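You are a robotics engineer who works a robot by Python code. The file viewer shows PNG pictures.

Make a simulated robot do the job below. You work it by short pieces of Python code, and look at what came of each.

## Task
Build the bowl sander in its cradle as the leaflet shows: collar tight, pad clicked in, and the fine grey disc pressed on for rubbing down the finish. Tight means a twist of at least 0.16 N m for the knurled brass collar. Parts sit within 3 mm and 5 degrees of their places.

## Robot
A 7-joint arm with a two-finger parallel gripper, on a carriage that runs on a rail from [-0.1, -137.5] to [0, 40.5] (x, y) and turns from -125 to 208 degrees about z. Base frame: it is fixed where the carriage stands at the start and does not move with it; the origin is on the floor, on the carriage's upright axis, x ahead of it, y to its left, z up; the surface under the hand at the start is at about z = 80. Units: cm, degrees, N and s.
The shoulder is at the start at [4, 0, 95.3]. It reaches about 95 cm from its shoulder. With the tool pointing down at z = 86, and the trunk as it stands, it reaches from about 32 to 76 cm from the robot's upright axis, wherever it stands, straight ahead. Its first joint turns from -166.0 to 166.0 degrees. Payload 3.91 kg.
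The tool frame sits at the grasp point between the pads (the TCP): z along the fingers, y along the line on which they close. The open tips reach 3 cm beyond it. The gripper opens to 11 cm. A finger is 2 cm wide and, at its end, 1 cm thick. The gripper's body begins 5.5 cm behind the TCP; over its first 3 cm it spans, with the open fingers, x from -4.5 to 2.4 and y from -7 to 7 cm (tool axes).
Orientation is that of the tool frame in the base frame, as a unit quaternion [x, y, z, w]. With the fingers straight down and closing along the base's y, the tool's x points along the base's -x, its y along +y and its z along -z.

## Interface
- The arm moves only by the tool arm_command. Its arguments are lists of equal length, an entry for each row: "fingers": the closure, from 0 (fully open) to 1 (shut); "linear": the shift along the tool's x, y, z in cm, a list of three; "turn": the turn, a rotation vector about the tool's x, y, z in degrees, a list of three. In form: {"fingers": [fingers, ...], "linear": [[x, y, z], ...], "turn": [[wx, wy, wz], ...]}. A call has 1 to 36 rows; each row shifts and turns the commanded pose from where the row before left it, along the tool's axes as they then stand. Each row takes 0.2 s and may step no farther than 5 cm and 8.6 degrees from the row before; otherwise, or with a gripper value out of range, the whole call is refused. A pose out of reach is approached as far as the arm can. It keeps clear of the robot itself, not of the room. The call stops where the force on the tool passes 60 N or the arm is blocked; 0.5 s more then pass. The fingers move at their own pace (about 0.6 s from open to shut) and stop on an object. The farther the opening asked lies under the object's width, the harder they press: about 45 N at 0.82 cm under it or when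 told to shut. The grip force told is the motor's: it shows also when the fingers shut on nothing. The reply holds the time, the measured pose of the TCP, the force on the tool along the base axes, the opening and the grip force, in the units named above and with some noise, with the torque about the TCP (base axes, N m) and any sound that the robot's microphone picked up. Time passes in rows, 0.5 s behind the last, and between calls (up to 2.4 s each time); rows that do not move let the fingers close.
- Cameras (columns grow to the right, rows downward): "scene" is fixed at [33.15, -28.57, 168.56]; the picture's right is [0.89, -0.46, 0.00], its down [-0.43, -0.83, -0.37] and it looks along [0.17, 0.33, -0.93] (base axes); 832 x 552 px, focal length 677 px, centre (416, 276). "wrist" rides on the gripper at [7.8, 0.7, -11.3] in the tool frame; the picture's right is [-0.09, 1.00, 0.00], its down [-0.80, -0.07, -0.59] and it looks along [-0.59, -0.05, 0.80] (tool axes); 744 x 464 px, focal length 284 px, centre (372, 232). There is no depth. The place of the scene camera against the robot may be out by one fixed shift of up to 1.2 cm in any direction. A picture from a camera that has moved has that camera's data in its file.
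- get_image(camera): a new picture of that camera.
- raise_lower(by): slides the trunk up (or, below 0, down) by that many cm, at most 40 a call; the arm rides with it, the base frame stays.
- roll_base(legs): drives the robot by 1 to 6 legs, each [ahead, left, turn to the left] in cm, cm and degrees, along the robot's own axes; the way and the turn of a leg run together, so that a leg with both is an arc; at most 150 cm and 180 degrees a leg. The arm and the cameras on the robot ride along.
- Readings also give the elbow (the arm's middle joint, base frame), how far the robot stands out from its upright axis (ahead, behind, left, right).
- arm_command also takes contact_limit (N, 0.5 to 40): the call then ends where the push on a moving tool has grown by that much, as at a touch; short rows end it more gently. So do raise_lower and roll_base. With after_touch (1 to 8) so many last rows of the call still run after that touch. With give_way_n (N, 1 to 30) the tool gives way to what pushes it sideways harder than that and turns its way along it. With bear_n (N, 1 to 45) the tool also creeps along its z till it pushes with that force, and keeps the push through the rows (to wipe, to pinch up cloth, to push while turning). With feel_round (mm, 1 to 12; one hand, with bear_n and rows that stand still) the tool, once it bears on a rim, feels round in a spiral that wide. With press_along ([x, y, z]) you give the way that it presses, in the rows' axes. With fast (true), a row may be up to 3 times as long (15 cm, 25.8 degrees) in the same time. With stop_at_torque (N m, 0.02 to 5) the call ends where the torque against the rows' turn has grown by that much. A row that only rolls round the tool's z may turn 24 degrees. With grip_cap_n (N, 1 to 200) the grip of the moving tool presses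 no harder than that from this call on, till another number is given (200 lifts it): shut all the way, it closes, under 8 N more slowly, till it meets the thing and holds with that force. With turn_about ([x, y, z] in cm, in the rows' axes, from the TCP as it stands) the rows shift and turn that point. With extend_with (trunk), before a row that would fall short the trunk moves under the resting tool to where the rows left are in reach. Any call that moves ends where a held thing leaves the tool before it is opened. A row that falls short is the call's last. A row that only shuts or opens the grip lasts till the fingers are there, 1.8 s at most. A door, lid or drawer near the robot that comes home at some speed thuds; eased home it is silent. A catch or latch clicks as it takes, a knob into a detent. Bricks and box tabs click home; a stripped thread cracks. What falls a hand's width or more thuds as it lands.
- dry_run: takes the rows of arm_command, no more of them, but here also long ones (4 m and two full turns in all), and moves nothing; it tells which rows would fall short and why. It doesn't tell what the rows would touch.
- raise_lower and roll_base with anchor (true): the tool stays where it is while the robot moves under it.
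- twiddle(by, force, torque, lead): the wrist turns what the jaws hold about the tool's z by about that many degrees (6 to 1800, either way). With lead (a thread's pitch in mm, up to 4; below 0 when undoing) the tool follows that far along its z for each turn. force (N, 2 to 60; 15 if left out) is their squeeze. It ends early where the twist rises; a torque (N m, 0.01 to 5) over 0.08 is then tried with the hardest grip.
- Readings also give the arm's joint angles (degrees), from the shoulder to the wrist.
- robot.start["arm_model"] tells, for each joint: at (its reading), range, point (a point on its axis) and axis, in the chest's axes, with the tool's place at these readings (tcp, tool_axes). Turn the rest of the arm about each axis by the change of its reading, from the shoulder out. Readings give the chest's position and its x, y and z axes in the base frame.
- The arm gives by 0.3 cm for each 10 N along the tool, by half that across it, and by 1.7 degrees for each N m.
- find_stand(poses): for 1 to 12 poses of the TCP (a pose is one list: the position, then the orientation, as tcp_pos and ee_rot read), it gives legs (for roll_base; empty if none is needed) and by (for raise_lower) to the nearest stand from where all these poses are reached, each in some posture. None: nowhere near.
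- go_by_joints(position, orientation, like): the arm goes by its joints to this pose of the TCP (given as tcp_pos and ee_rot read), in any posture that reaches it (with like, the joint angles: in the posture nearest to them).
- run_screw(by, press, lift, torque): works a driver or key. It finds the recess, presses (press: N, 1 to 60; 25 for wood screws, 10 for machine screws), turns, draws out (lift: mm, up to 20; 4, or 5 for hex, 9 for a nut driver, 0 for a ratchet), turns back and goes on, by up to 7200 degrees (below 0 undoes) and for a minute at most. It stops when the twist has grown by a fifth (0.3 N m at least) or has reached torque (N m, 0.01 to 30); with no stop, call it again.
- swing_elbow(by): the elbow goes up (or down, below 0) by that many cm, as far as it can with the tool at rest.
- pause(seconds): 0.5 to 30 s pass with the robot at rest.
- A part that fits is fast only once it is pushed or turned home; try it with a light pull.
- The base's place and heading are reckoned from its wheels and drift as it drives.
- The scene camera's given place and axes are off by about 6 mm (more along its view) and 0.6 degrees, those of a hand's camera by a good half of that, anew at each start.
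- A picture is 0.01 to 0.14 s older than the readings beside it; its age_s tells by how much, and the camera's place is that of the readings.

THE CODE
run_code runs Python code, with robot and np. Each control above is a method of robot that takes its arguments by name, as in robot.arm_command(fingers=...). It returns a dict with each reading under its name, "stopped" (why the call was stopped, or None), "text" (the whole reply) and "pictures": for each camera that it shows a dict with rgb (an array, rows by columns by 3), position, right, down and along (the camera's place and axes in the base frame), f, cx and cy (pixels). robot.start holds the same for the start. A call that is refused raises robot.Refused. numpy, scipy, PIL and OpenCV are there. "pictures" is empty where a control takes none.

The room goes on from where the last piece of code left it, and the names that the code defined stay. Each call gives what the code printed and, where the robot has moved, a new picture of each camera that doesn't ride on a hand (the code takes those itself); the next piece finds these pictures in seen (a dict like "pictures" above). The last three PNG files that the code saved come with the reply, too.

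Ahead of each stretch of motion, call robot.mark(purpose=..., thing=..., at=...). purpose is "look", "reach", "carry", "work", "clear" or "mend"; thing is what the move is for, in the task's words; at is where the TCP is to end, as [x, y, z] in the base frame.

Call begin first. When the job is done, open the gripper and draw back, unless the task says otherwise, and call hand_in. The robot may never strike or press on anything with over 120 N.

Request:
begin()

```text
The code runs in /workdir/runs/start0.
clock: 0.0
tcp_pos: [48.69, 12.25, 114.41]
ee_rot: [0.001, 1.0, -0.001, 0.0]
contact_force: [0.7, -0.8, -0.3]
wrist_torque: [-0.01, 0.01, 0.0]
grip_width: 11.0
grip_force: 0.1
joint angles: [-9.2, 9.9, 7.4, 81.8, -1.3, 88.4, 16.5]
elbow: [13.83, 1.89, 131.78]
trunk travel left (down, up): [-39.8, 19.2]
robot x, y, heading: [0.05, 0.35, 0.0]
stands out: [53.4, 20.9, 61.5, 158.5]
chest position: [-0.02, -0.01, 95.28]
chest axes: [[1.0, 0.0, 0.0], [0.0, 1.0, 0.0], [0.0, 0.0, 1.0]]
at 0 s; pictures: scene
```

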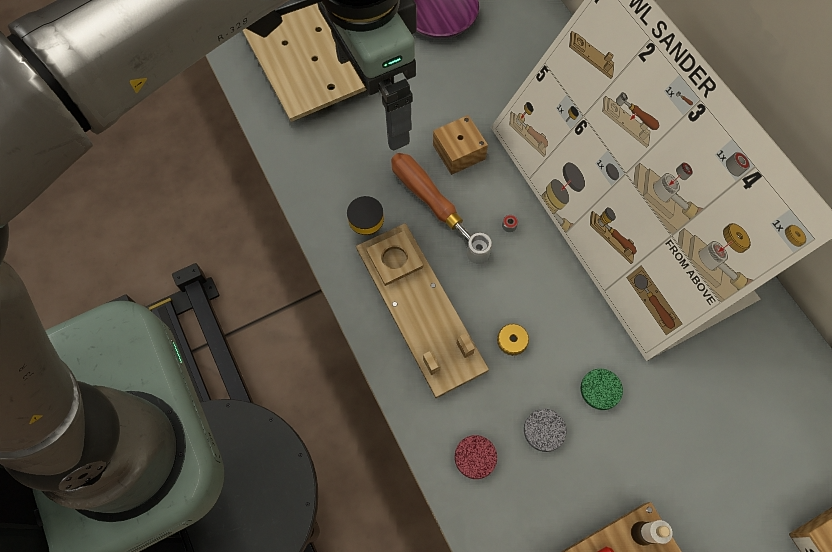

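```python
from PIL import Image
import cv2
print(robot.start.keys())
print(robot.start["arm_model"])
s=robot.get_image(camera="scene"); w=robot.get_image(camera="wrist")
S=s['pictures']['scene']; W=w['pictures']['wrist']
for k,v in S.items():
    if k!='rgb': print(k,v)
for k,v in W.items():
    if k!='rgb': print(k,v)
def crop(P,x0,y0,x1,y1,sc,name):
    im=Image.fromarray(np.asarray(P['rgb']).astype(np.uint8)).crop((x0,y0,x1,y1)).resize((int((x1-x0)*sc),int((y1-y0)*sc)),Image.LANCZOS); im.save(name); return im
crop(S,480,0,832,370,4,'leaf.png')
crop(S,330,100,640,490,3.5,'parts.png')
crop(W,0,0,744,464,2,'w.png')
```

```text
dict_keys(['stopped', 'text', 'clock', 'tcp_pos', 'ee_rot', 'contact_force', 'wrist_torque', 'grip_width', 'grip_force', 'joint angles', 'elbow', 'trunk travel left (down, up)', 'robot x, y, heading', 'stands out', 'chest position', 'chest axes', 'pictures', 'arm_model'])
{'at': [-9.23, 9.86, 7.39, 81.84, -1.27, 88.38, 16.55], 'range': [[-164.0, 164.0], [-84.0, 118.0], [-147.0, 147.0], [2.0, 147.0], [-164.0, 164.0], [-115.0, 115.0], [-172.0, 172.0]], 'point': [[4.0, 0.0, -16.0], [4.0, 0.0, 0.0], [5.93, 0.31, 11.23], [13.99, 2.12, 36.8], [25.16, 5.34, 40.25], [48.61, 12.31, 39.56], [48.61, 12.31, 32.56]], 'axis': [[0.0, 0.0, -1.0], [-0.1604, 0.9871, 0.0], [0.169, 0.0275, 0.9852], [-0.2841, 0.9586, 0.022], [0.9582, 0.2846, -0.0282], [-0.2847, 0.9586, -0.0001], [0.0001, -0.0001, -1.0]], 'slides': [False, False, False, False, False, False, False], 'tcp': [48.61, 12.31, 19.06], 'tool_axes': [[-1.0, 0.0001, -0.0001], [0.0001, 1.0, -0.0001], [0.0001, -0.0001, -1.0]]}
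position [ 33.15 -28.57 168.56]
right [ 0.8884 -0.4591  0.    ]
down [-0.4269 -0.8261 -0.3679]
along [ 0.1689  0.3269 -0.9298]
f 676.6
cx 416.0
cy 276.0
age_s 0.104
position [ 40.84  13.   125.65]
right [ 0.088   0.9961 -0.001 ]
down [ 0.8004 -0.0701  0.5953]
along [ 0.5929 -0.0531 -0.8035]
f 283.7
cx 372.0
cy 232.0
age_s 0.046
at 0 s; pictures: leaf.png, parts.png, w.png
```

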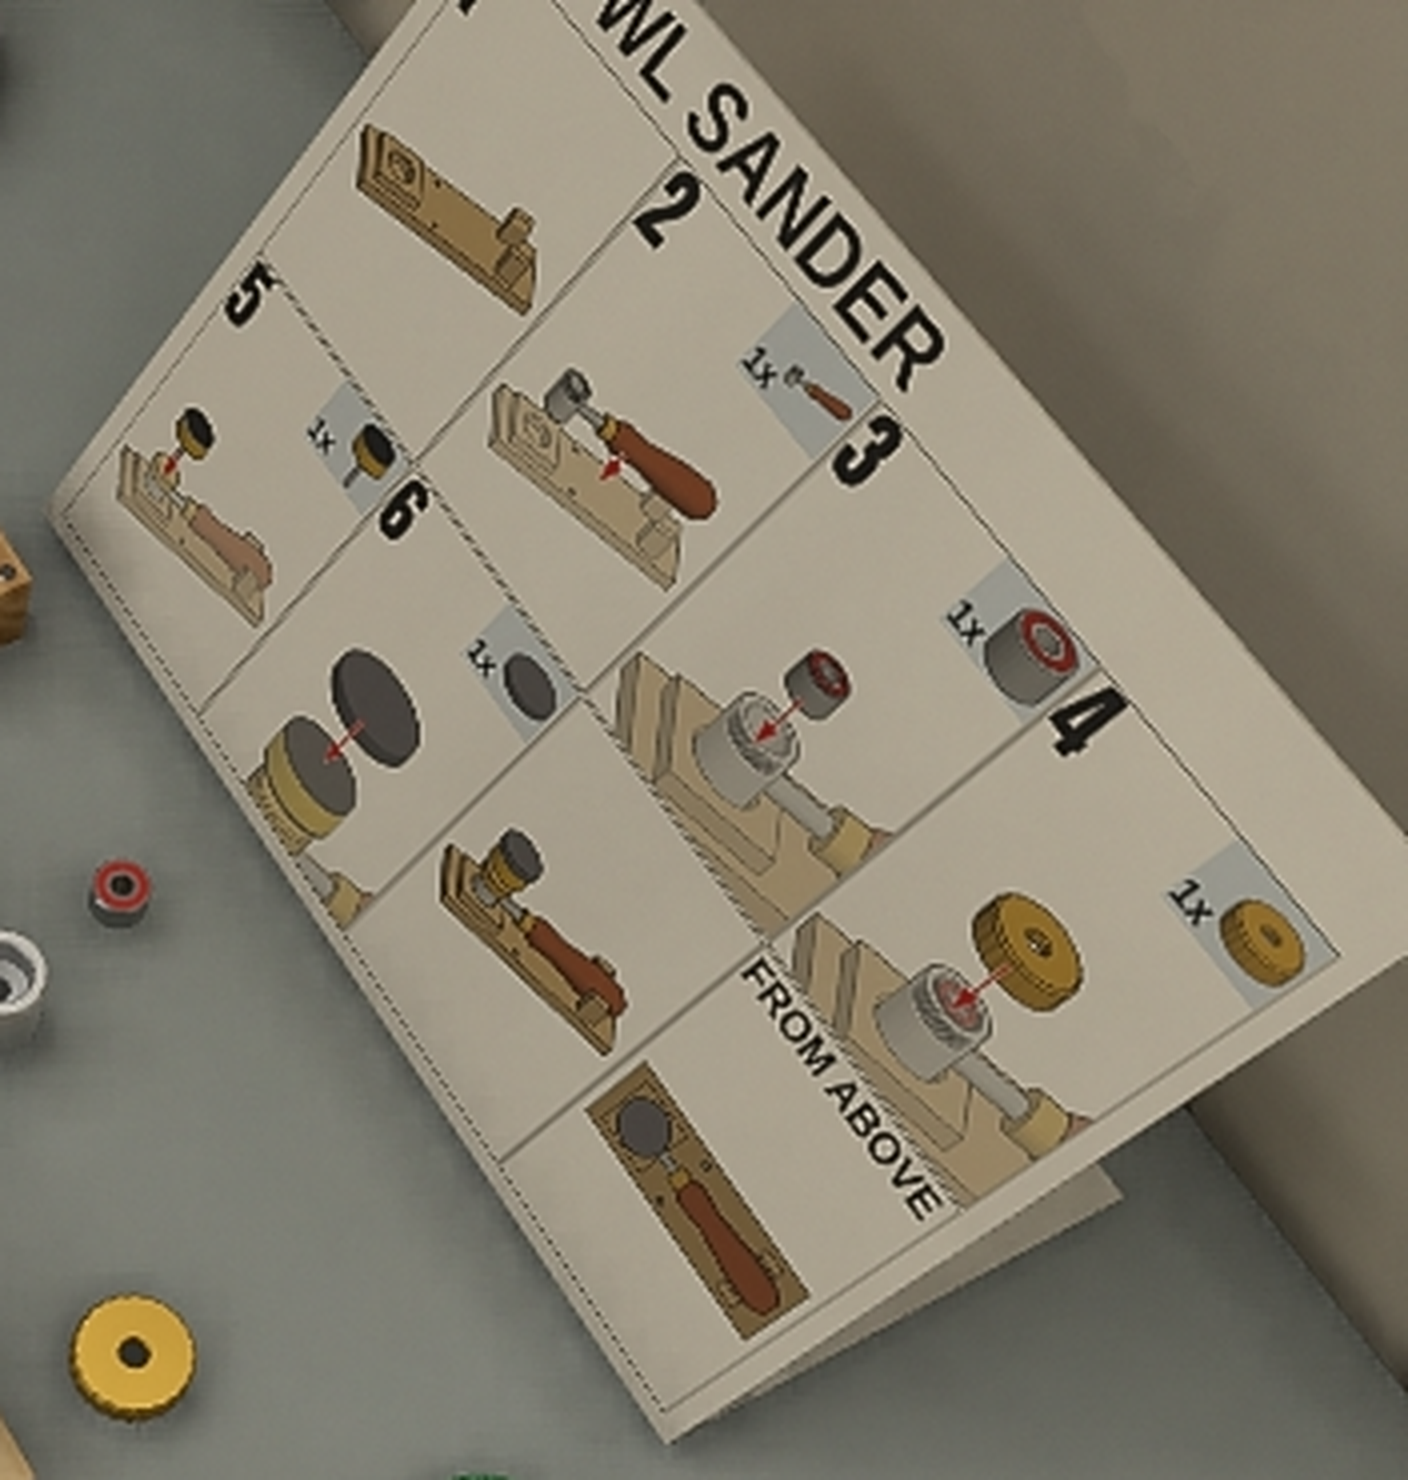

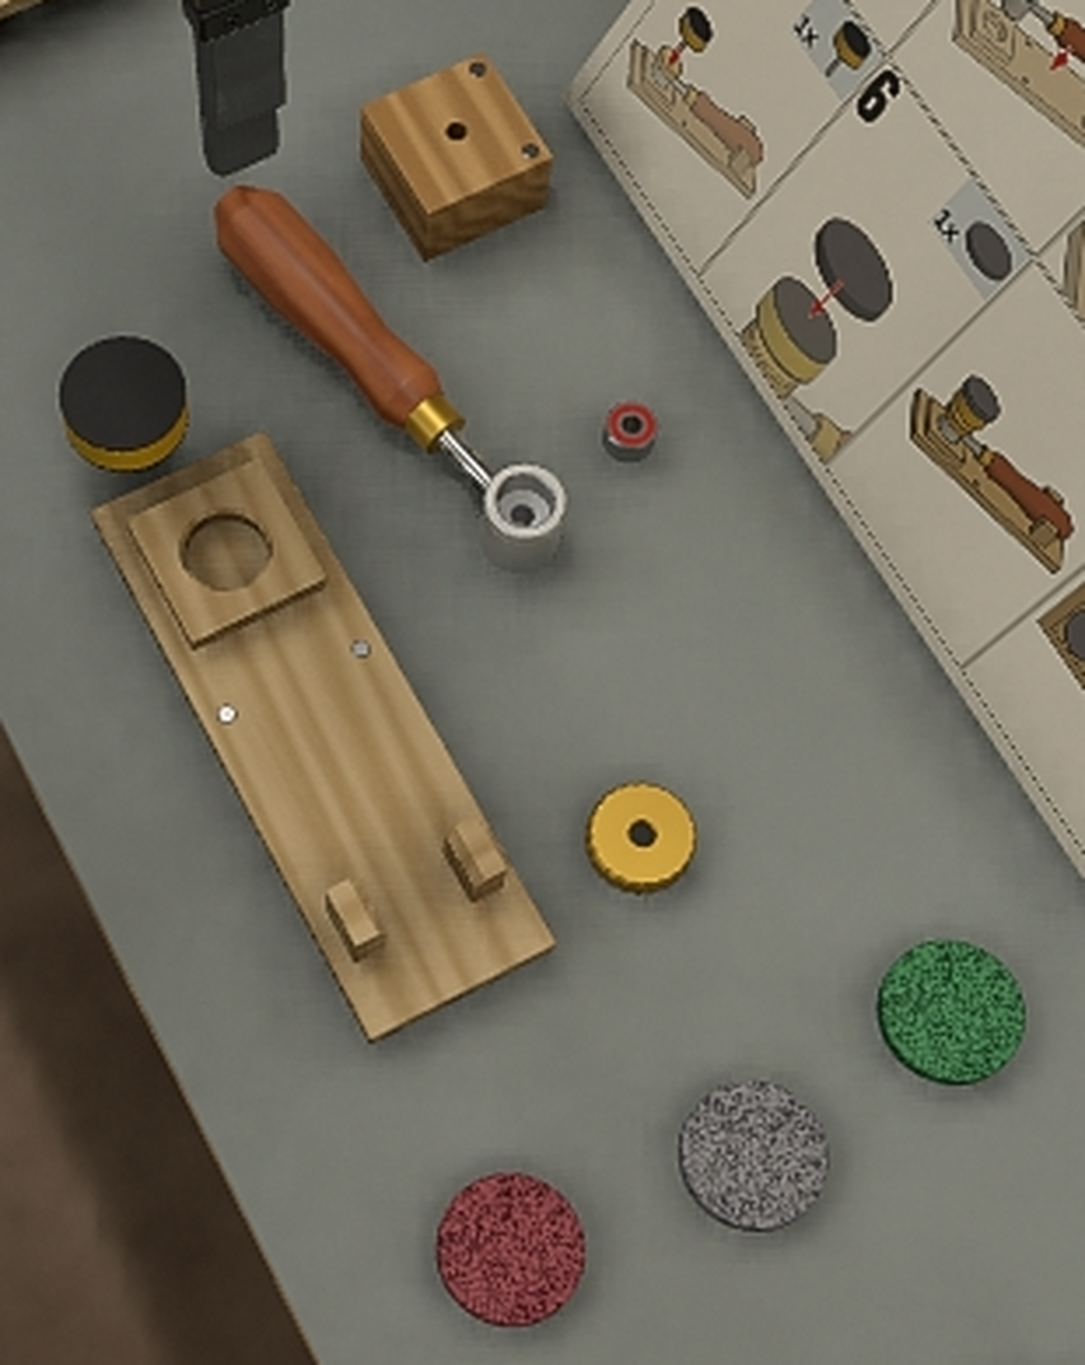

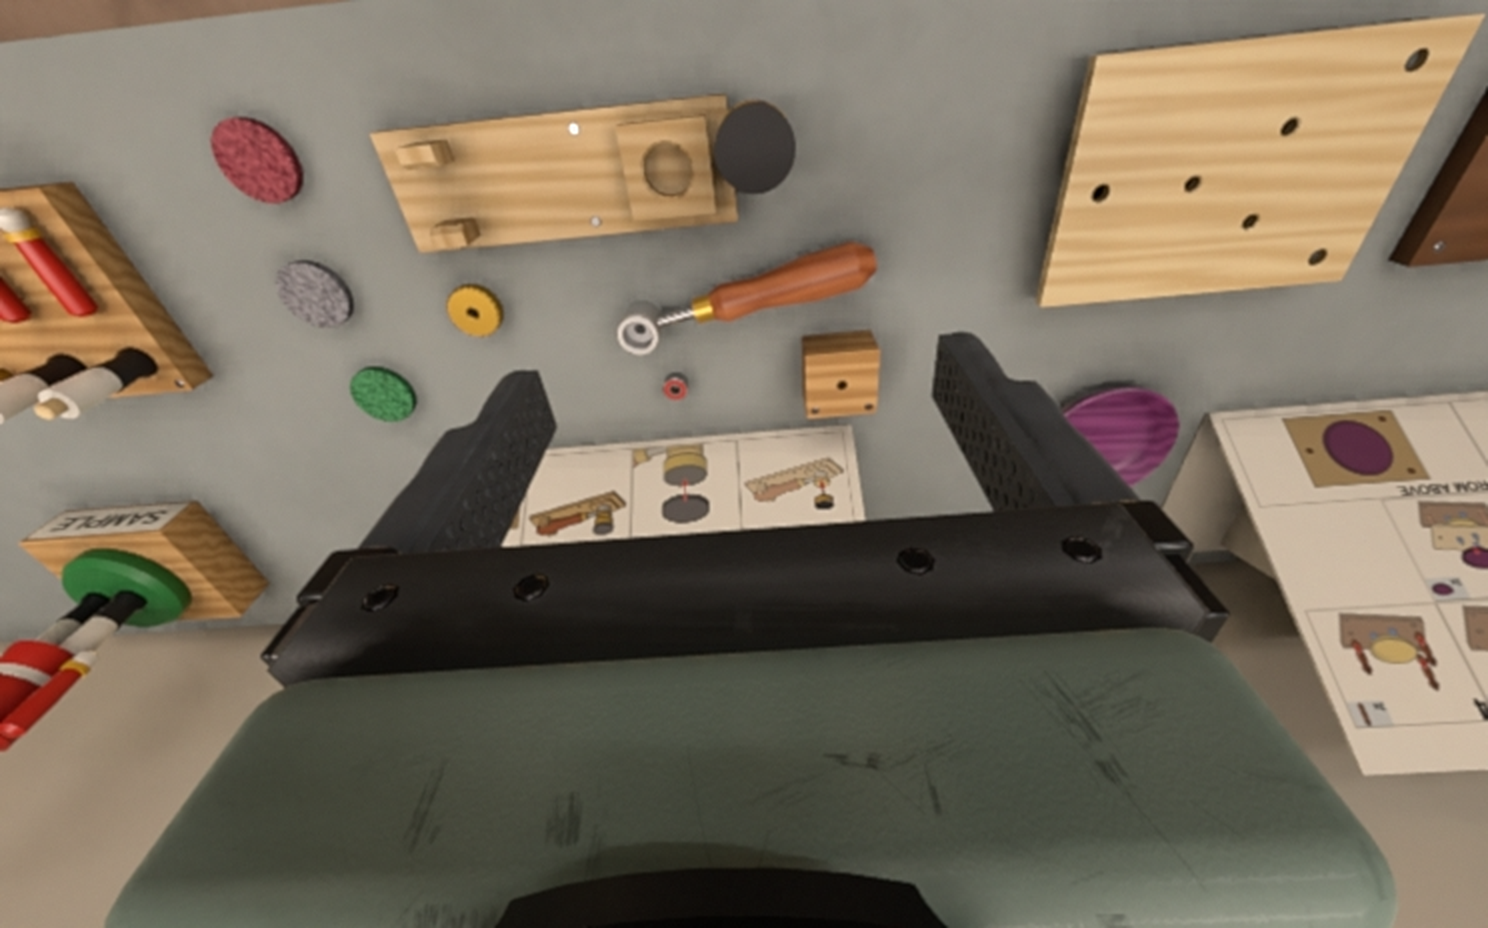

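```python
def grab(cam,n=6):
    ims=[]
    for i in range(n):
        r=robot.get_image(camera=cam); P=r['pictures'][cam]; ims.append(np.asarray(P['rgb']).astype(float))
    P=dict(P); P['rgb']=np.mean(ims,0); P['tcp']=np.array(r['tcp_pos']) if 'tcp_pos' in r else None; P['q']=r.get('ee_rot'); return P
def ray(P,u,v):
    d=np.array(P['along'])+np.array(P['right'])*(u-P['cx'])/P['f']+np.array(P['down'])*(v-P['cy'])/P['f']
    return np.array(P['position'],float),d/np.linalg.norm(d)
def onz(P,u,v,z):
    o,d=ray(P,u,v); return o+d*(z-o[2])/d[2]
def proj(P,X):
    d=np.asarray(X,float)-np.array(P['position']); z=d@np.array(P['along'])
    return np.stack([P['cx']+P['f']*(d@np.array(P['right']))/z,P['cy']+P['f']*(d@np.array(P['down']))/z],-1)
def tri(obs):
    A=np.zeros((3,3));b=np.zeros(3);L=[]
    for P,u,v in obs:
        o,d=ray(P,u,v);M=np.eye(3)-np.outer(d,d);A+=M;b+=M@o;L.append((M,o))
    X=np.linalg.solve(A,b); return X,[np.linalg.norm(M@(X-o)) for M,o in L]
np.set_printoptions(precision=3,suppress=True)
S0=grab('scene',10);W0=grab('wrist',10)
print(s['text'])
crop(S0,335,140,535,290,7,'a.png')
crop(W0,280,30,460,220,7,'b.png')
crop(S0,335,210,535,410,6,'c.png')
```

```text
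taken
at 0 s; pictures: a.png, b.png, c.png
```

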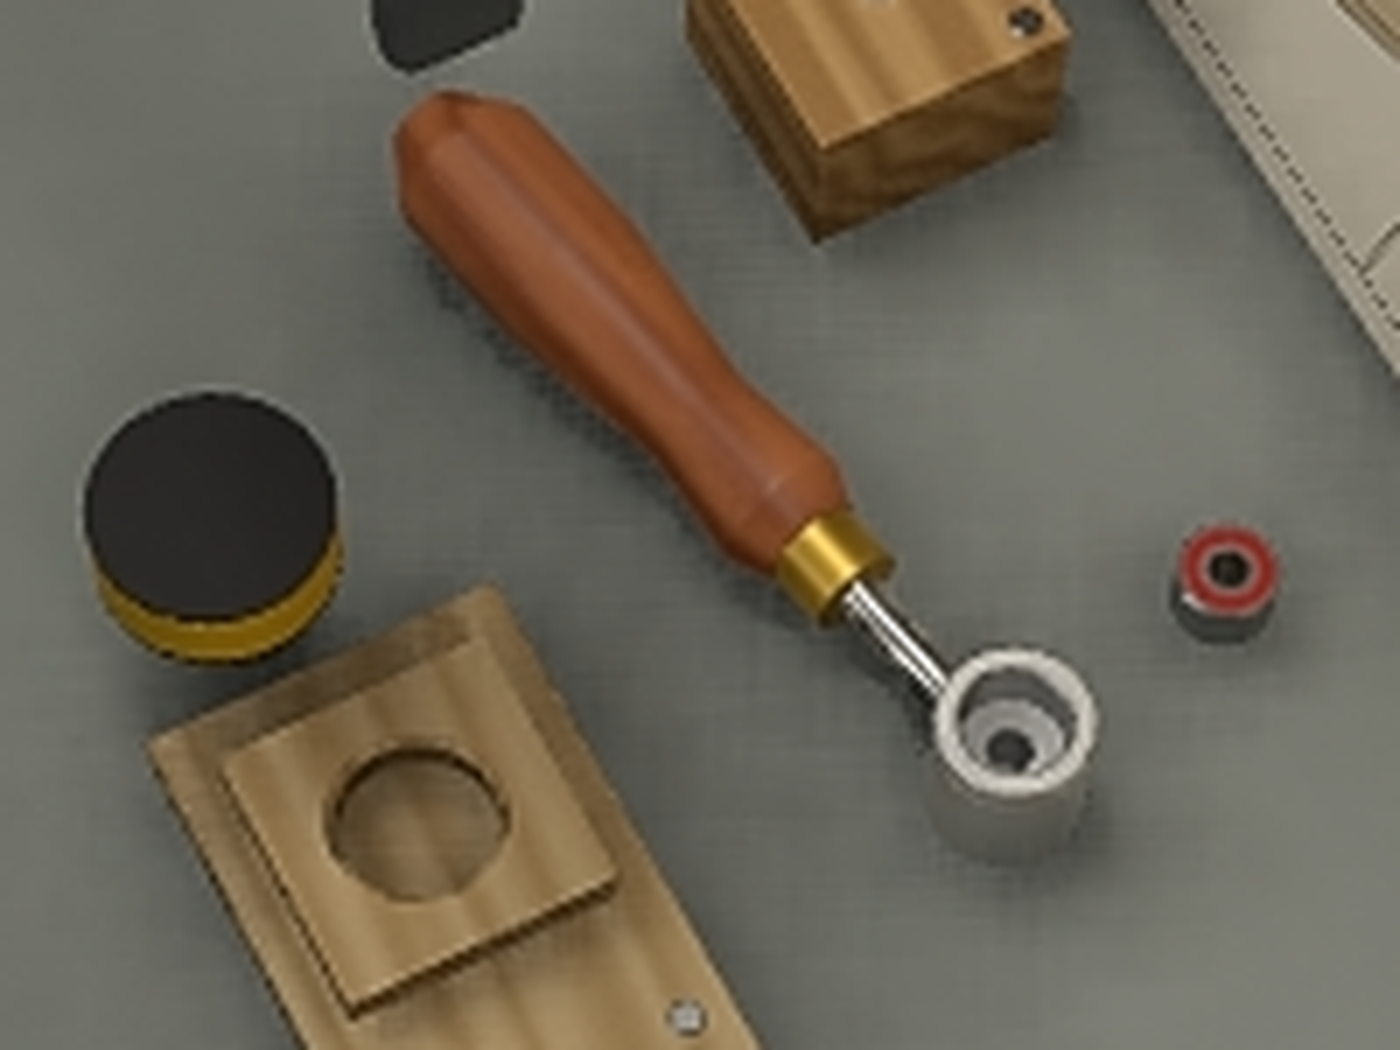

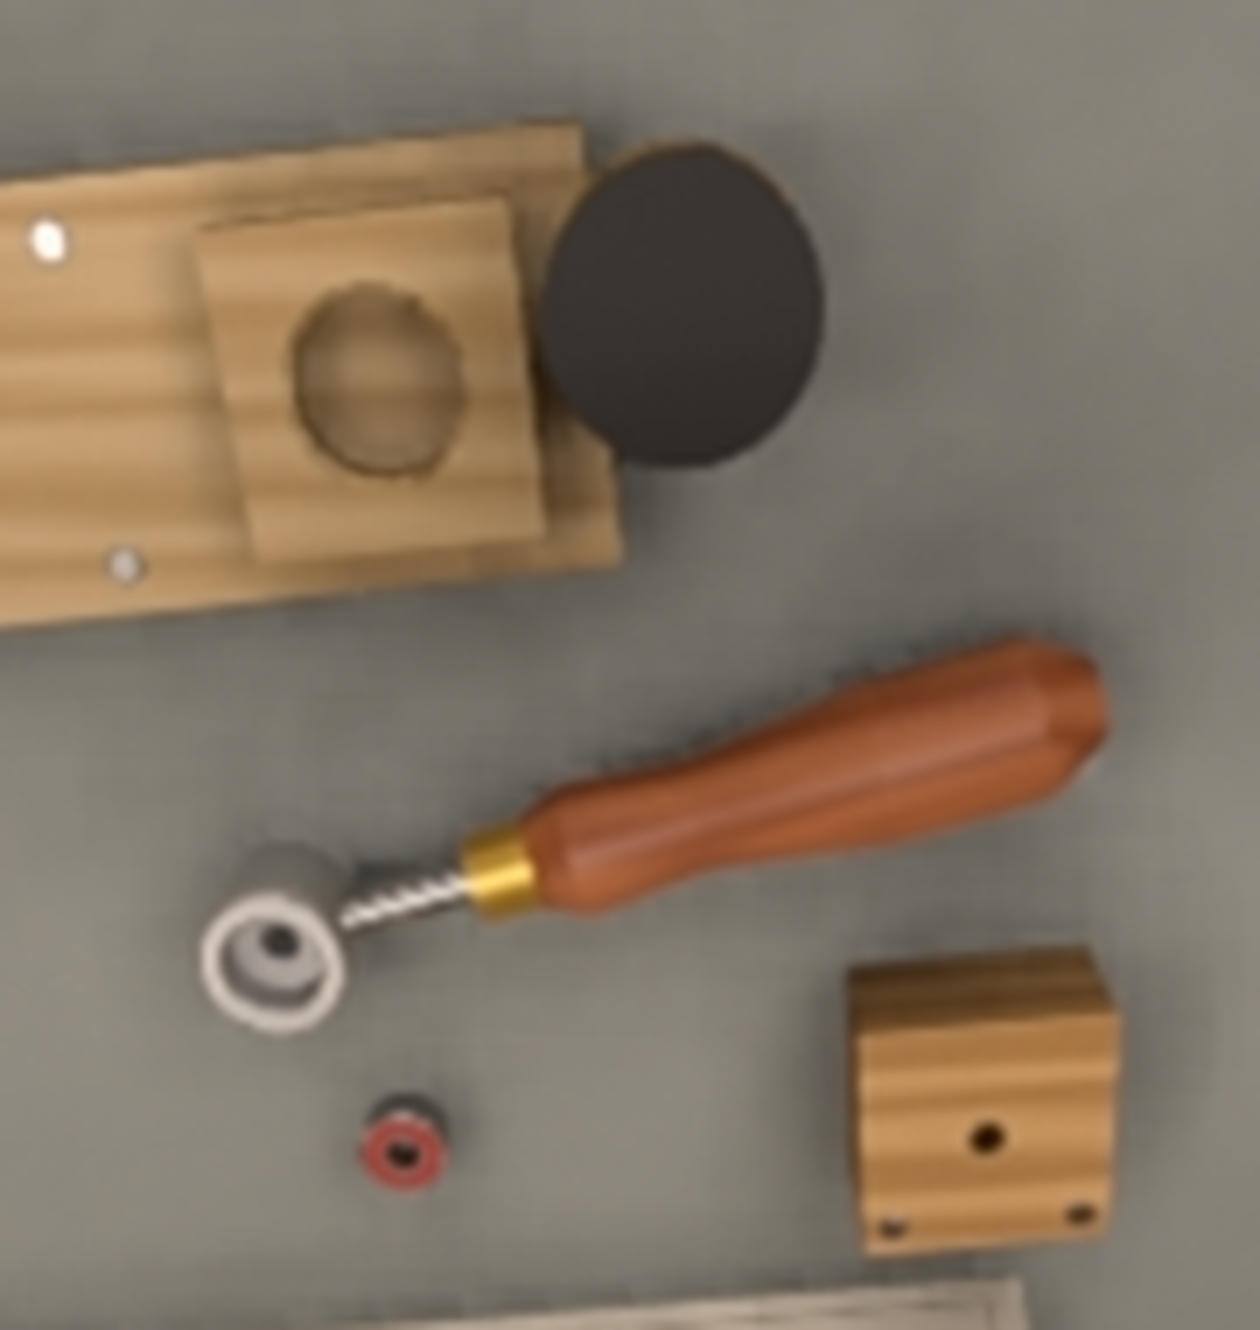

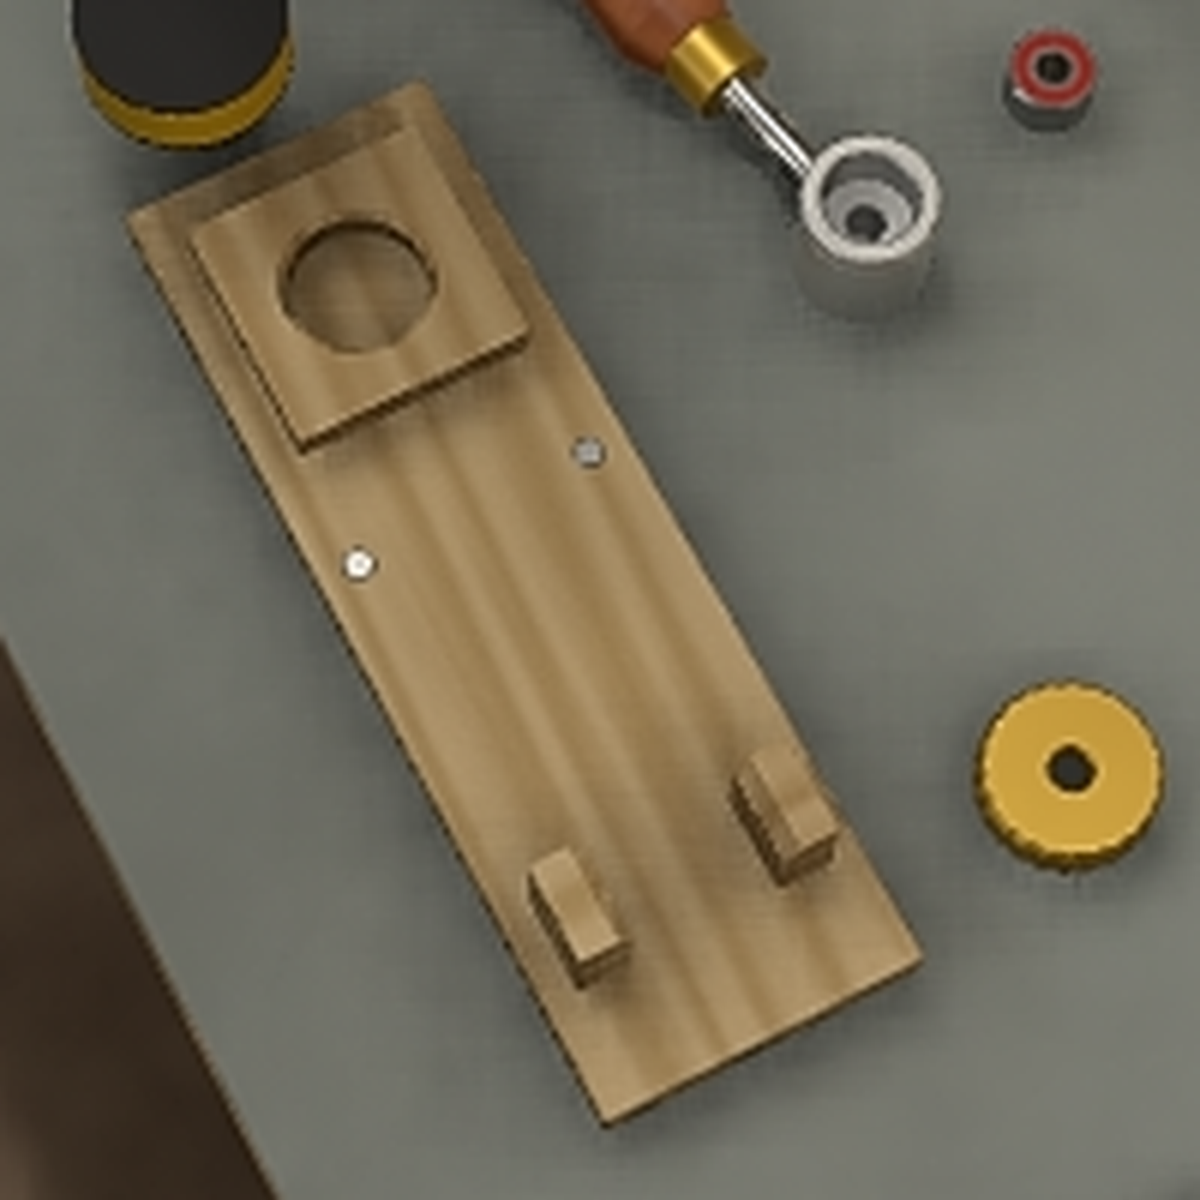

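```python
a=lambda u,v:(S0,335+u/7,140+v/7)
b=lambda u,v:(W0,280+u/7,30+v/7)
c=lambda u,v:(S0,335+u/6,210+v/6)
ww=lambda u,v:(W0,u/2,v/2)
F={'padtop':[a(210,506),b(683,305)],
'headtop':[a(1016,720),b(273,962)],
'headhole':[a(1010,750),b(281,940)],
'bearing':[a(1229,569),b(403,1154)],
'recess':[a(417,820),b(378,381)],
'screw1':[c(359,563),b(48,240)],
'screw2':[c(588,452),b(124,565)],
'blk_c1':[a(220,757),b(505,198)],
'blk_c2':[a(617,874),b(257,562)],
'blk_c3':[a(353,1003),b(197,232)],
'blk_c4':[a(472,635),b(547,535)],
'cr1':[a(147,747),b(581,124)],
'cr2':[a(490,581),b(623,563)],
'cr3':[c(607,1122),ww(371,134)],
'cr4':[c(922,957),ww(419,252)],
'collar':[c(1072,768),ww(472,313)],
'woodhole':[(S0,460.3,137.5),b(987,1138)],
'grey':[(S0,545.5,429.5),ww(314,294)],
'red':[(S0,476,456.5),ww(255,160)],
'green':[(S0,602,388.5),ww(382,394)],
'ferrule':[a(835,568),b(500,876)],
}
for k,v in F.items():
    X,e=tri(v); print(k,X,np.round(e,2))
crop(W0,90,30,290,230,6,'b.png')
crop(S0,440,310,640,490,6,'a.png')
```

```text
padtop [46.495 13.199 83.447] [0.17 0.17]
headtop [59.428  2.444 81.278] [0.04 0.04]
headhole [59.438  2.417 79.881] [0.07 0.07]
bearing [65.884  4.26  79.087] [0.17 0.17]
recess [47.817  6.759 79.415] [0.13 0.13]
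screw1 [44.713  0.496 79.197] [0.12 0.12]
screw2 [50.868  0.509 79.122] [0.01 0.01]
blk_c1 [44.807  9.831 79.56 ] [0.15 0.15]
blk_c2 [50.899  3.626 79.947] [0.03 0.03]
blk_c3 [44.814  3.648 79.771] [0.14 0.14]
blk_c4 [50.896  9.94  79.522] [0.07 0.07]
cr1 [43.781 11.415 77.998] [0.13 0.13]
cr2 [52.016 11.491 78.116] [0. 0.]
cr3 [ 43.71  -13.772  79.559] [0.08 0.08]
cr4 [ 51.748 -13.764  79.719] [0. 0.]
collar [ 56.982 -11.5    79.638] [0.02 0.02]
woodhole [65.644 19.38  80.923] [0.25 0.25]
grey [ 54.374 -24.037  79.486] [0.06 0.06]
red [ 44.591 -22.871  79.644] [0.13 0.13]
green [ 63.937 -22.871  79.42 ] [0.01 0.01]
ferrule [58.403  7.891 79.467] [0.13 0.13]
at 0 s; pictures: b.png, a.png
```

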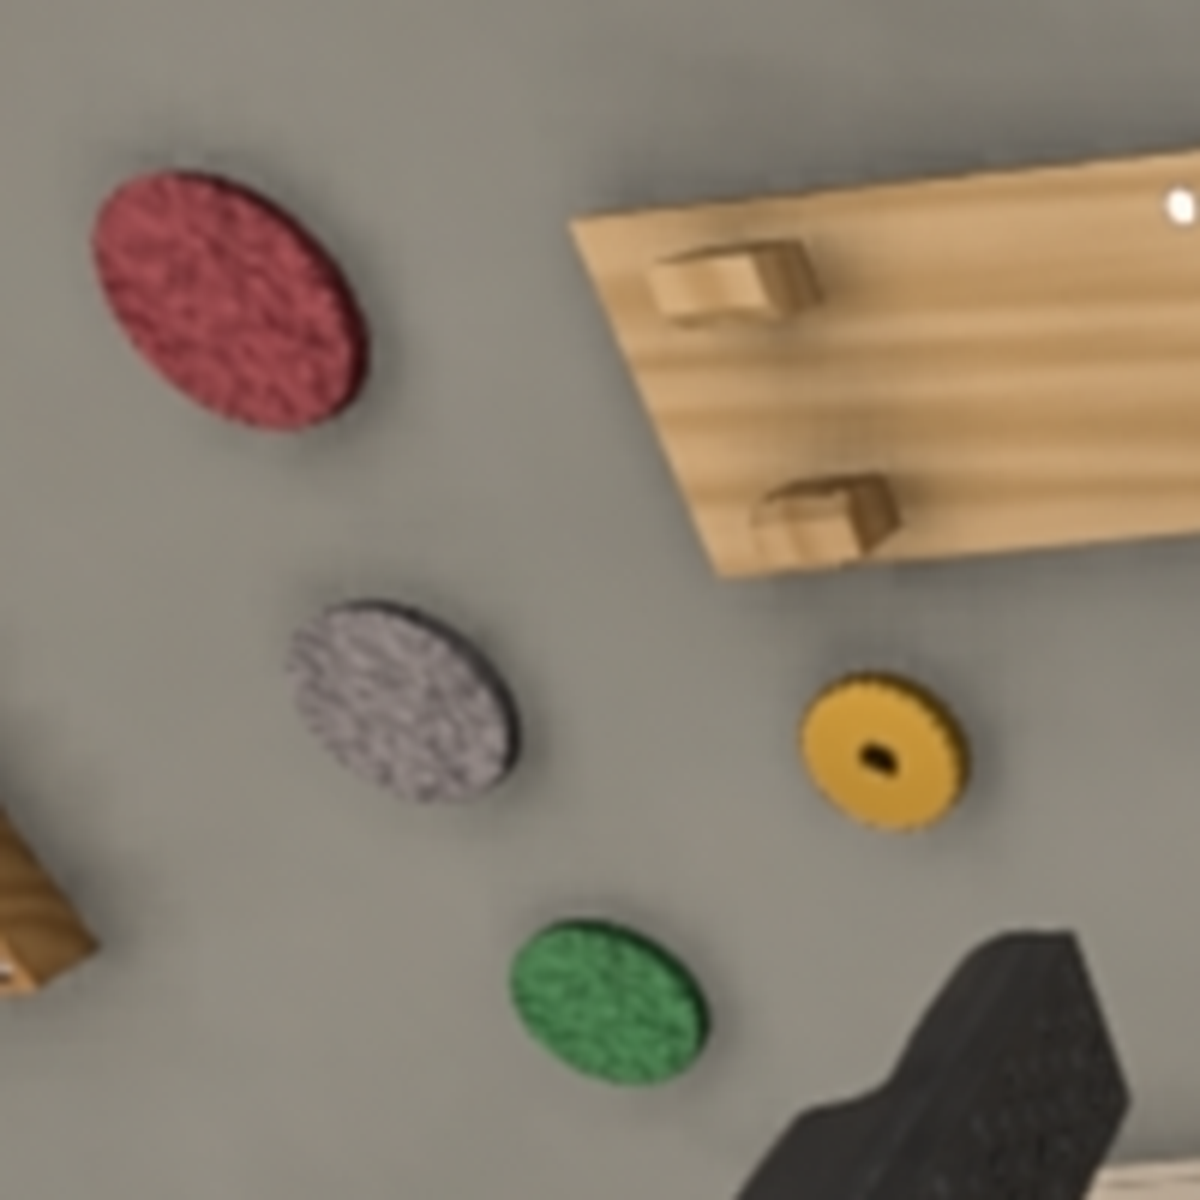

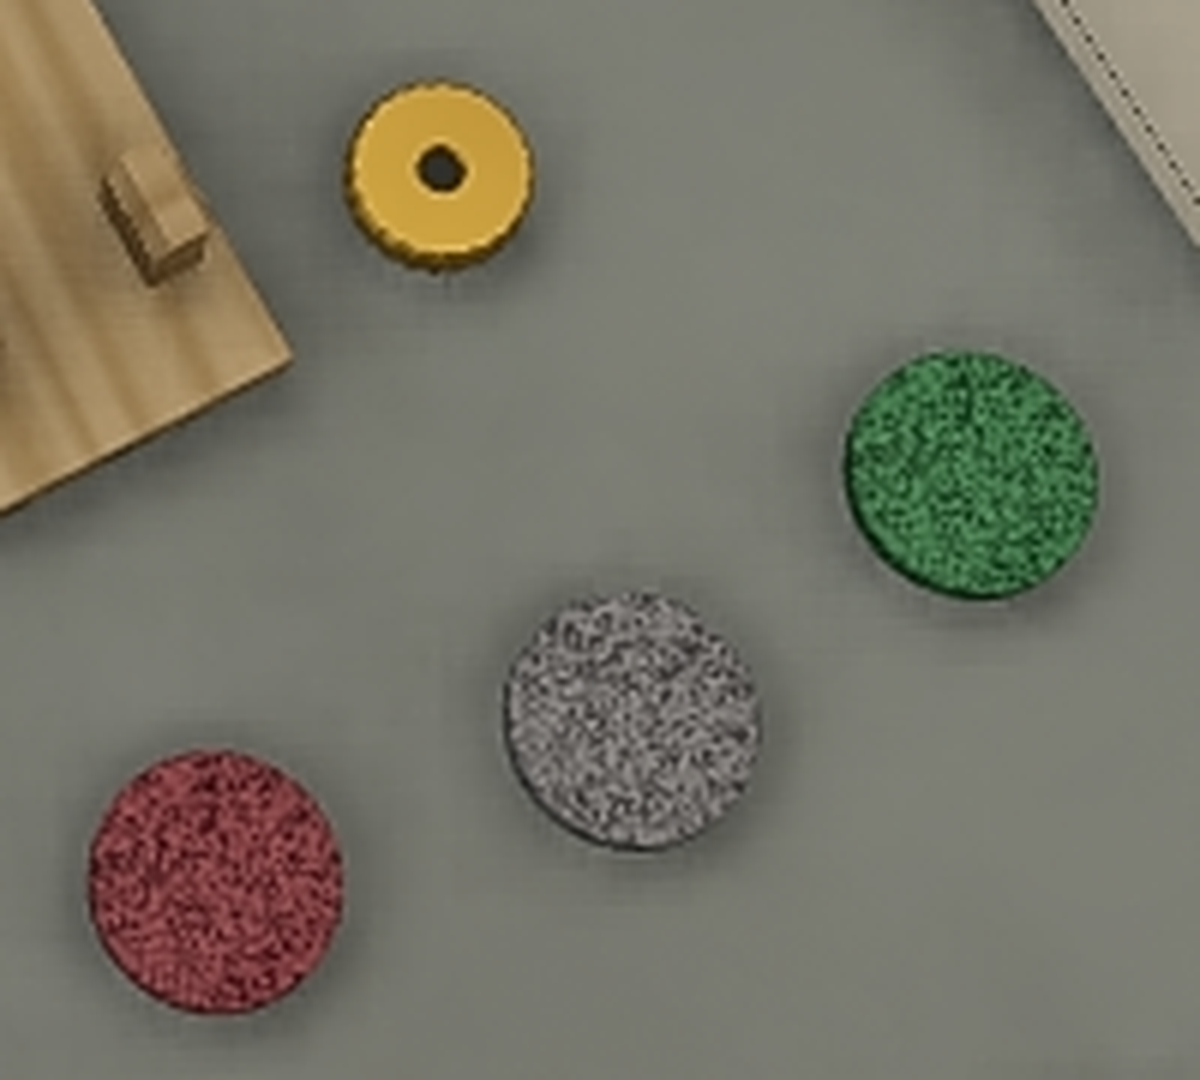

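```python
from scipy.spatial.transform import Rotation as Rot, Slerp
from scipy.interpolate import PchipInterpolator
D0=np.diag([-1.,1,-1])
def Ry(yaw): return Rot.from_euler('z',yaw,degrees=True).as_matrix()@D0
def yaw_of(R): return np.degrees(np.arctan2(-R[0,1],R[1,1]))
st={'p':np.array(robot.start['tcp_pos'],float),'R':Rot.from_quat(robot.start['ee_rot']).as_matrix(),'f':0.0,'last':robot.start}
def clo(wd): return float(np.clip(1-wd/11.0,0,1))
def upd(r,show=True):
    st['last']=r; st['p']=np.array(r['tcp_pos'],float); st['R']=Rot.from_quat(r['ee_rot']).as_matrix()
    if show: print(r['text']); print('yaw',round(yaw_of(st['R']),2),'zaxis',st['R'][:,2])
    return r
def rows_from(poses,fs,p=None,R=None):
    p=st['p'].copy() if p is None else p; R=st['R'].copy() if R is None else R
    L=[];T=[]
    for (q,Q) in poses:
        L.append((R.T@(q-p)).tolist()); T.append(np.degrees(Rot.from_matrix(R.T@Q).as_rotvec()).tolist()); p,R=q,Q
    return dict(fingers=[float(f) for f in fs],linear=L,turn=T)
def ease(t): return t*t*(3-2*t)*0.6+0.4*t
def line(p1,R1,n,f1=None,e=ease):
    p0,R0,f0=st['p'],st['R'],st['f']; f1=f0 if f1 is None else f1
    rv=Rot.from_matrix(R1@R0.T).as_rotvec()
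    ts=[e((i+1)/n) for i in range(n)]
    return [(p0+(np.array(p1,float)-p0)*t,Rot.from_rotvec(rv*t).as_matrix()@R0) for t in ts],[f0+(f1-f0)*t for t in ts]
def go(poses,fs,**kw):
    r=robot.arm_command(**rows_from(poses,fs),**kw); st['f']=fs[-1]; return upd(r)
def snap(n=8):
    P=grab('wrist',n); P['tcp']=st['p'].copy(); P['R']=st['R'].copy(); return P
W0['tcp']=st['p'].copy();W0['R']=st['R'].copy()
print(tri([a(700,415),b(712,815)]),tri([a(420,110),b(1105,705)]))
p_pre=np.array([57.7,11.5,90.5])
robot.mark(purpose='reach',thing='sander handle',at=[57.7,11.5,83.4])
pm=st['p']+(p_pre-st['p'])*0.55
r=go(*line(pm,Ry(-44),8,clo(8)))
print(r['pictures'].keys())
W1=snap()
crop(W1,0,0,744,464,2,'w.png')
```

```text
(array([57.977, 13.089, 77.872]), [np.float64(0.08749857414747556), np.float64(0.08749857414746891)]) (array([55.963, 22.431, 78.311]), [np.float64(0.1319311766118546), np.float64(0.13193117661186105)])
clock: 2.2
tcp_pos: [53.54, 12.08, 101.16]
ee_rot: [0.373, 0.928, -0.001, 0.001]
contact_force: [0.5, 0.2, 0.5]
wrist_torque: [-0.02, 0.01, 0.02]
grip_width: 7.91
grip_force: 0.0
joint angles: [-12.5, 18.8, 1.4, 90.7, -0.7, 70.6, 58.1]
elbow: [19.09, 3.36, 129.89]
joints allow a turn about the tool's z of: [120.0, -280.0]
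trunk travel left (down, up): [-39.8, 19.2]
robot x, y, heading: [0.06, 0.35, 0.0]
stands out: [59.2, 20.9, 61.5, 158.5]
chest position: [-0.02, -0.01, 95.28]
chest axes: [[1.0, 0.0, 0.0001], [0.0, 1.0, 0.0], [-0.0001, 0.0, 1.0]]
yaw -43.79 zaxis [ 0.001 -0.003 -1.   ]
dict_keys([])
at 2 s; pictures: scene, w.png
```

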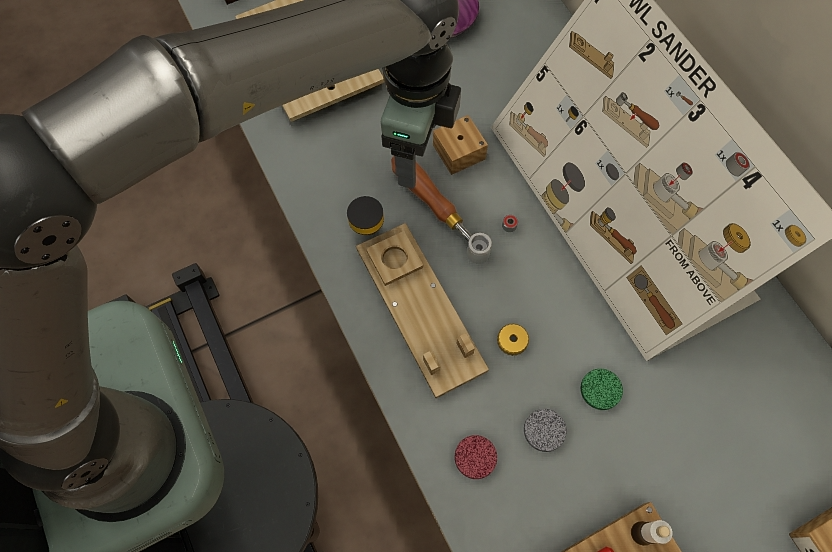

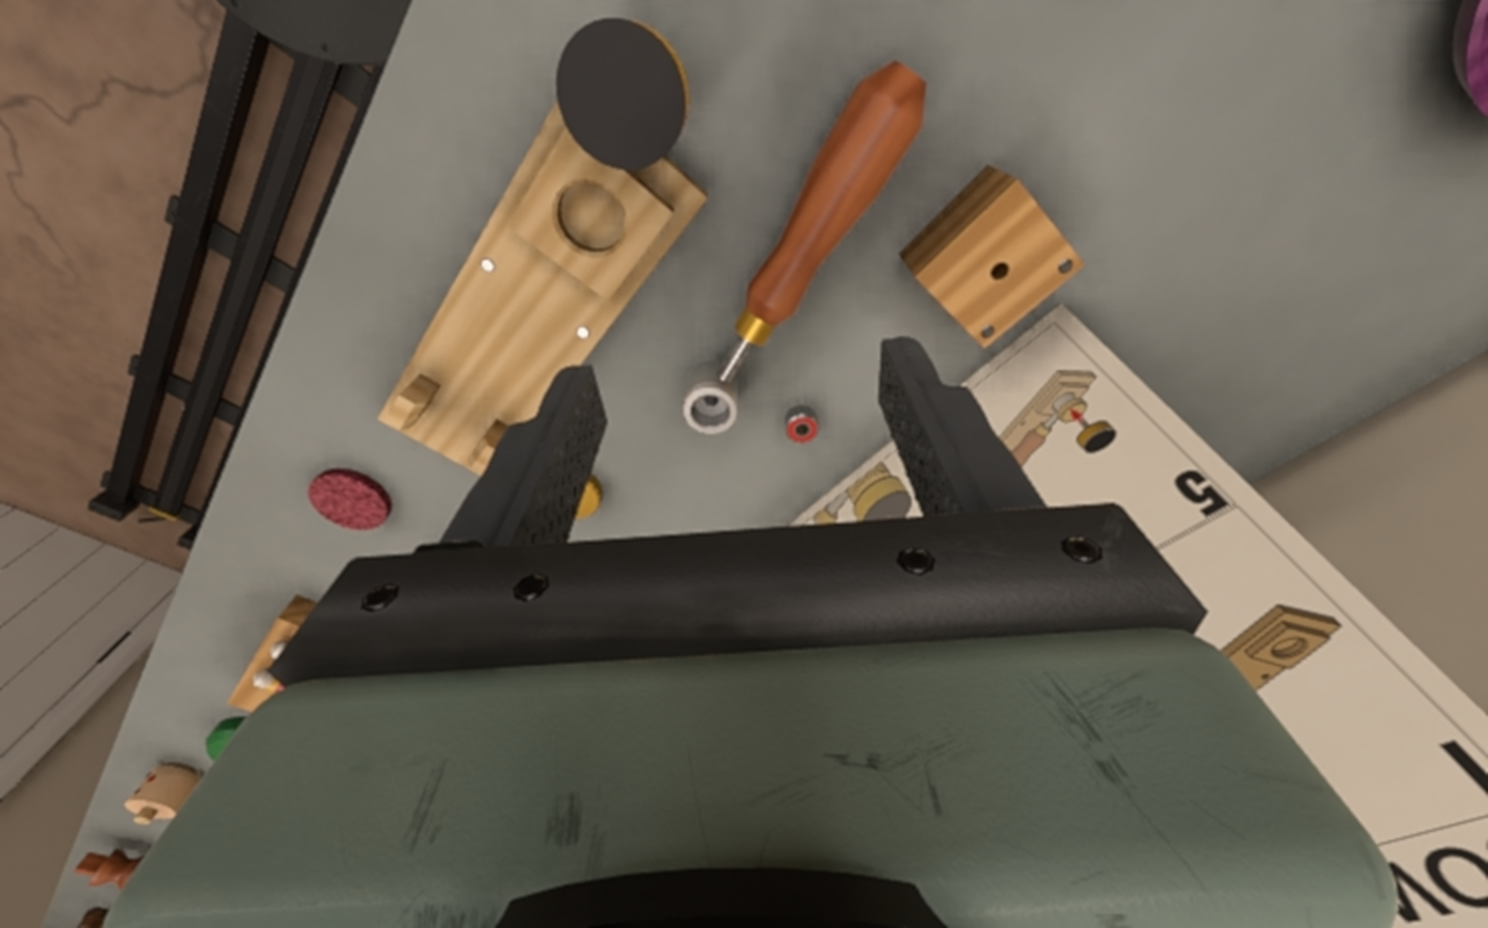

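```python
S1=grab('scene',6)
r=go(*line([57.7,11.6,91.0],Ry(-80),7,clo(6)))
W2=snap(); S2=grab('scene',6)
crop(W2,0,0,744,464,2,'w.png')
```

```text
clock: 4.4
tcp_pos: [57.78, 11.48, 91.14]
ee_rot: [0.644, 0.765, 0.0, 0.0]
contact_force: [-0.8, 0.0, -0.6]
wrist_torque: [-0.01, 0.03, 0.04]
grip_width: 5.92
grip_force: 0.1
joint angles: [-16.1, 29.6, -5.6, 90.9, 3.2, 59.7, 89.9]
elbow: [25.17, 5.68, 126.44]
joints allow a turn about the tool's z of: [120.0, -310.0]
trunk travel left (down, up): [-39.8, 19.2]
robot x, y, heading: [0.06, 0.35, 0.0]
stands out: [63.7, 20.9, 61.5, 158.5]
chest position: [-0.02, -0.01, 95.28]
chest axes: [[1.0, 0.0, 0.0001], [0.0, 1.0, 0.0], [-0.0001, 0.0, 1.0]]
yaw -80.18 zaxis [ 0.  0. -1.]
at 4 s; pictures: scene, w.png
```

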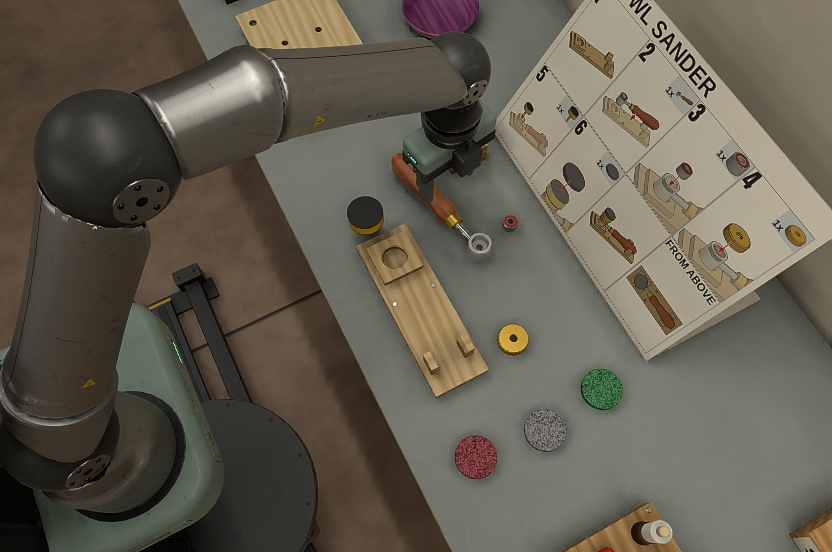

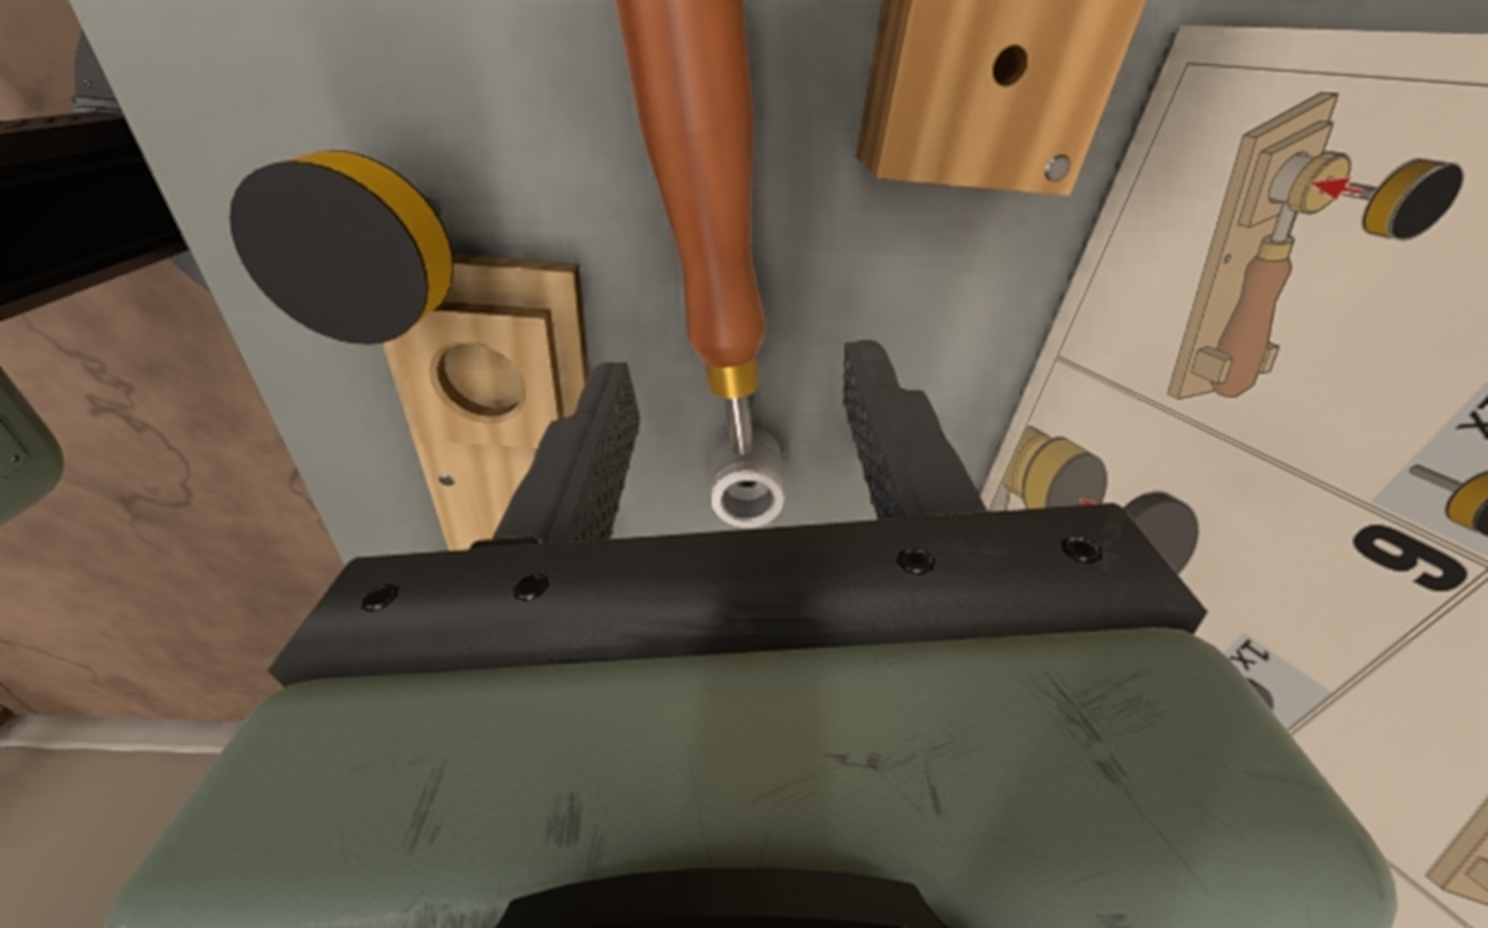

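```python
crop(W1,220,0,420,230,6,'a.png')
crop(W2,200,110,400,280,7,'b.png')
crop(W1,420,20,560,190,7,'c.png')
```

```text
at 4 s; pictures: a.png, b.png, c.png
```

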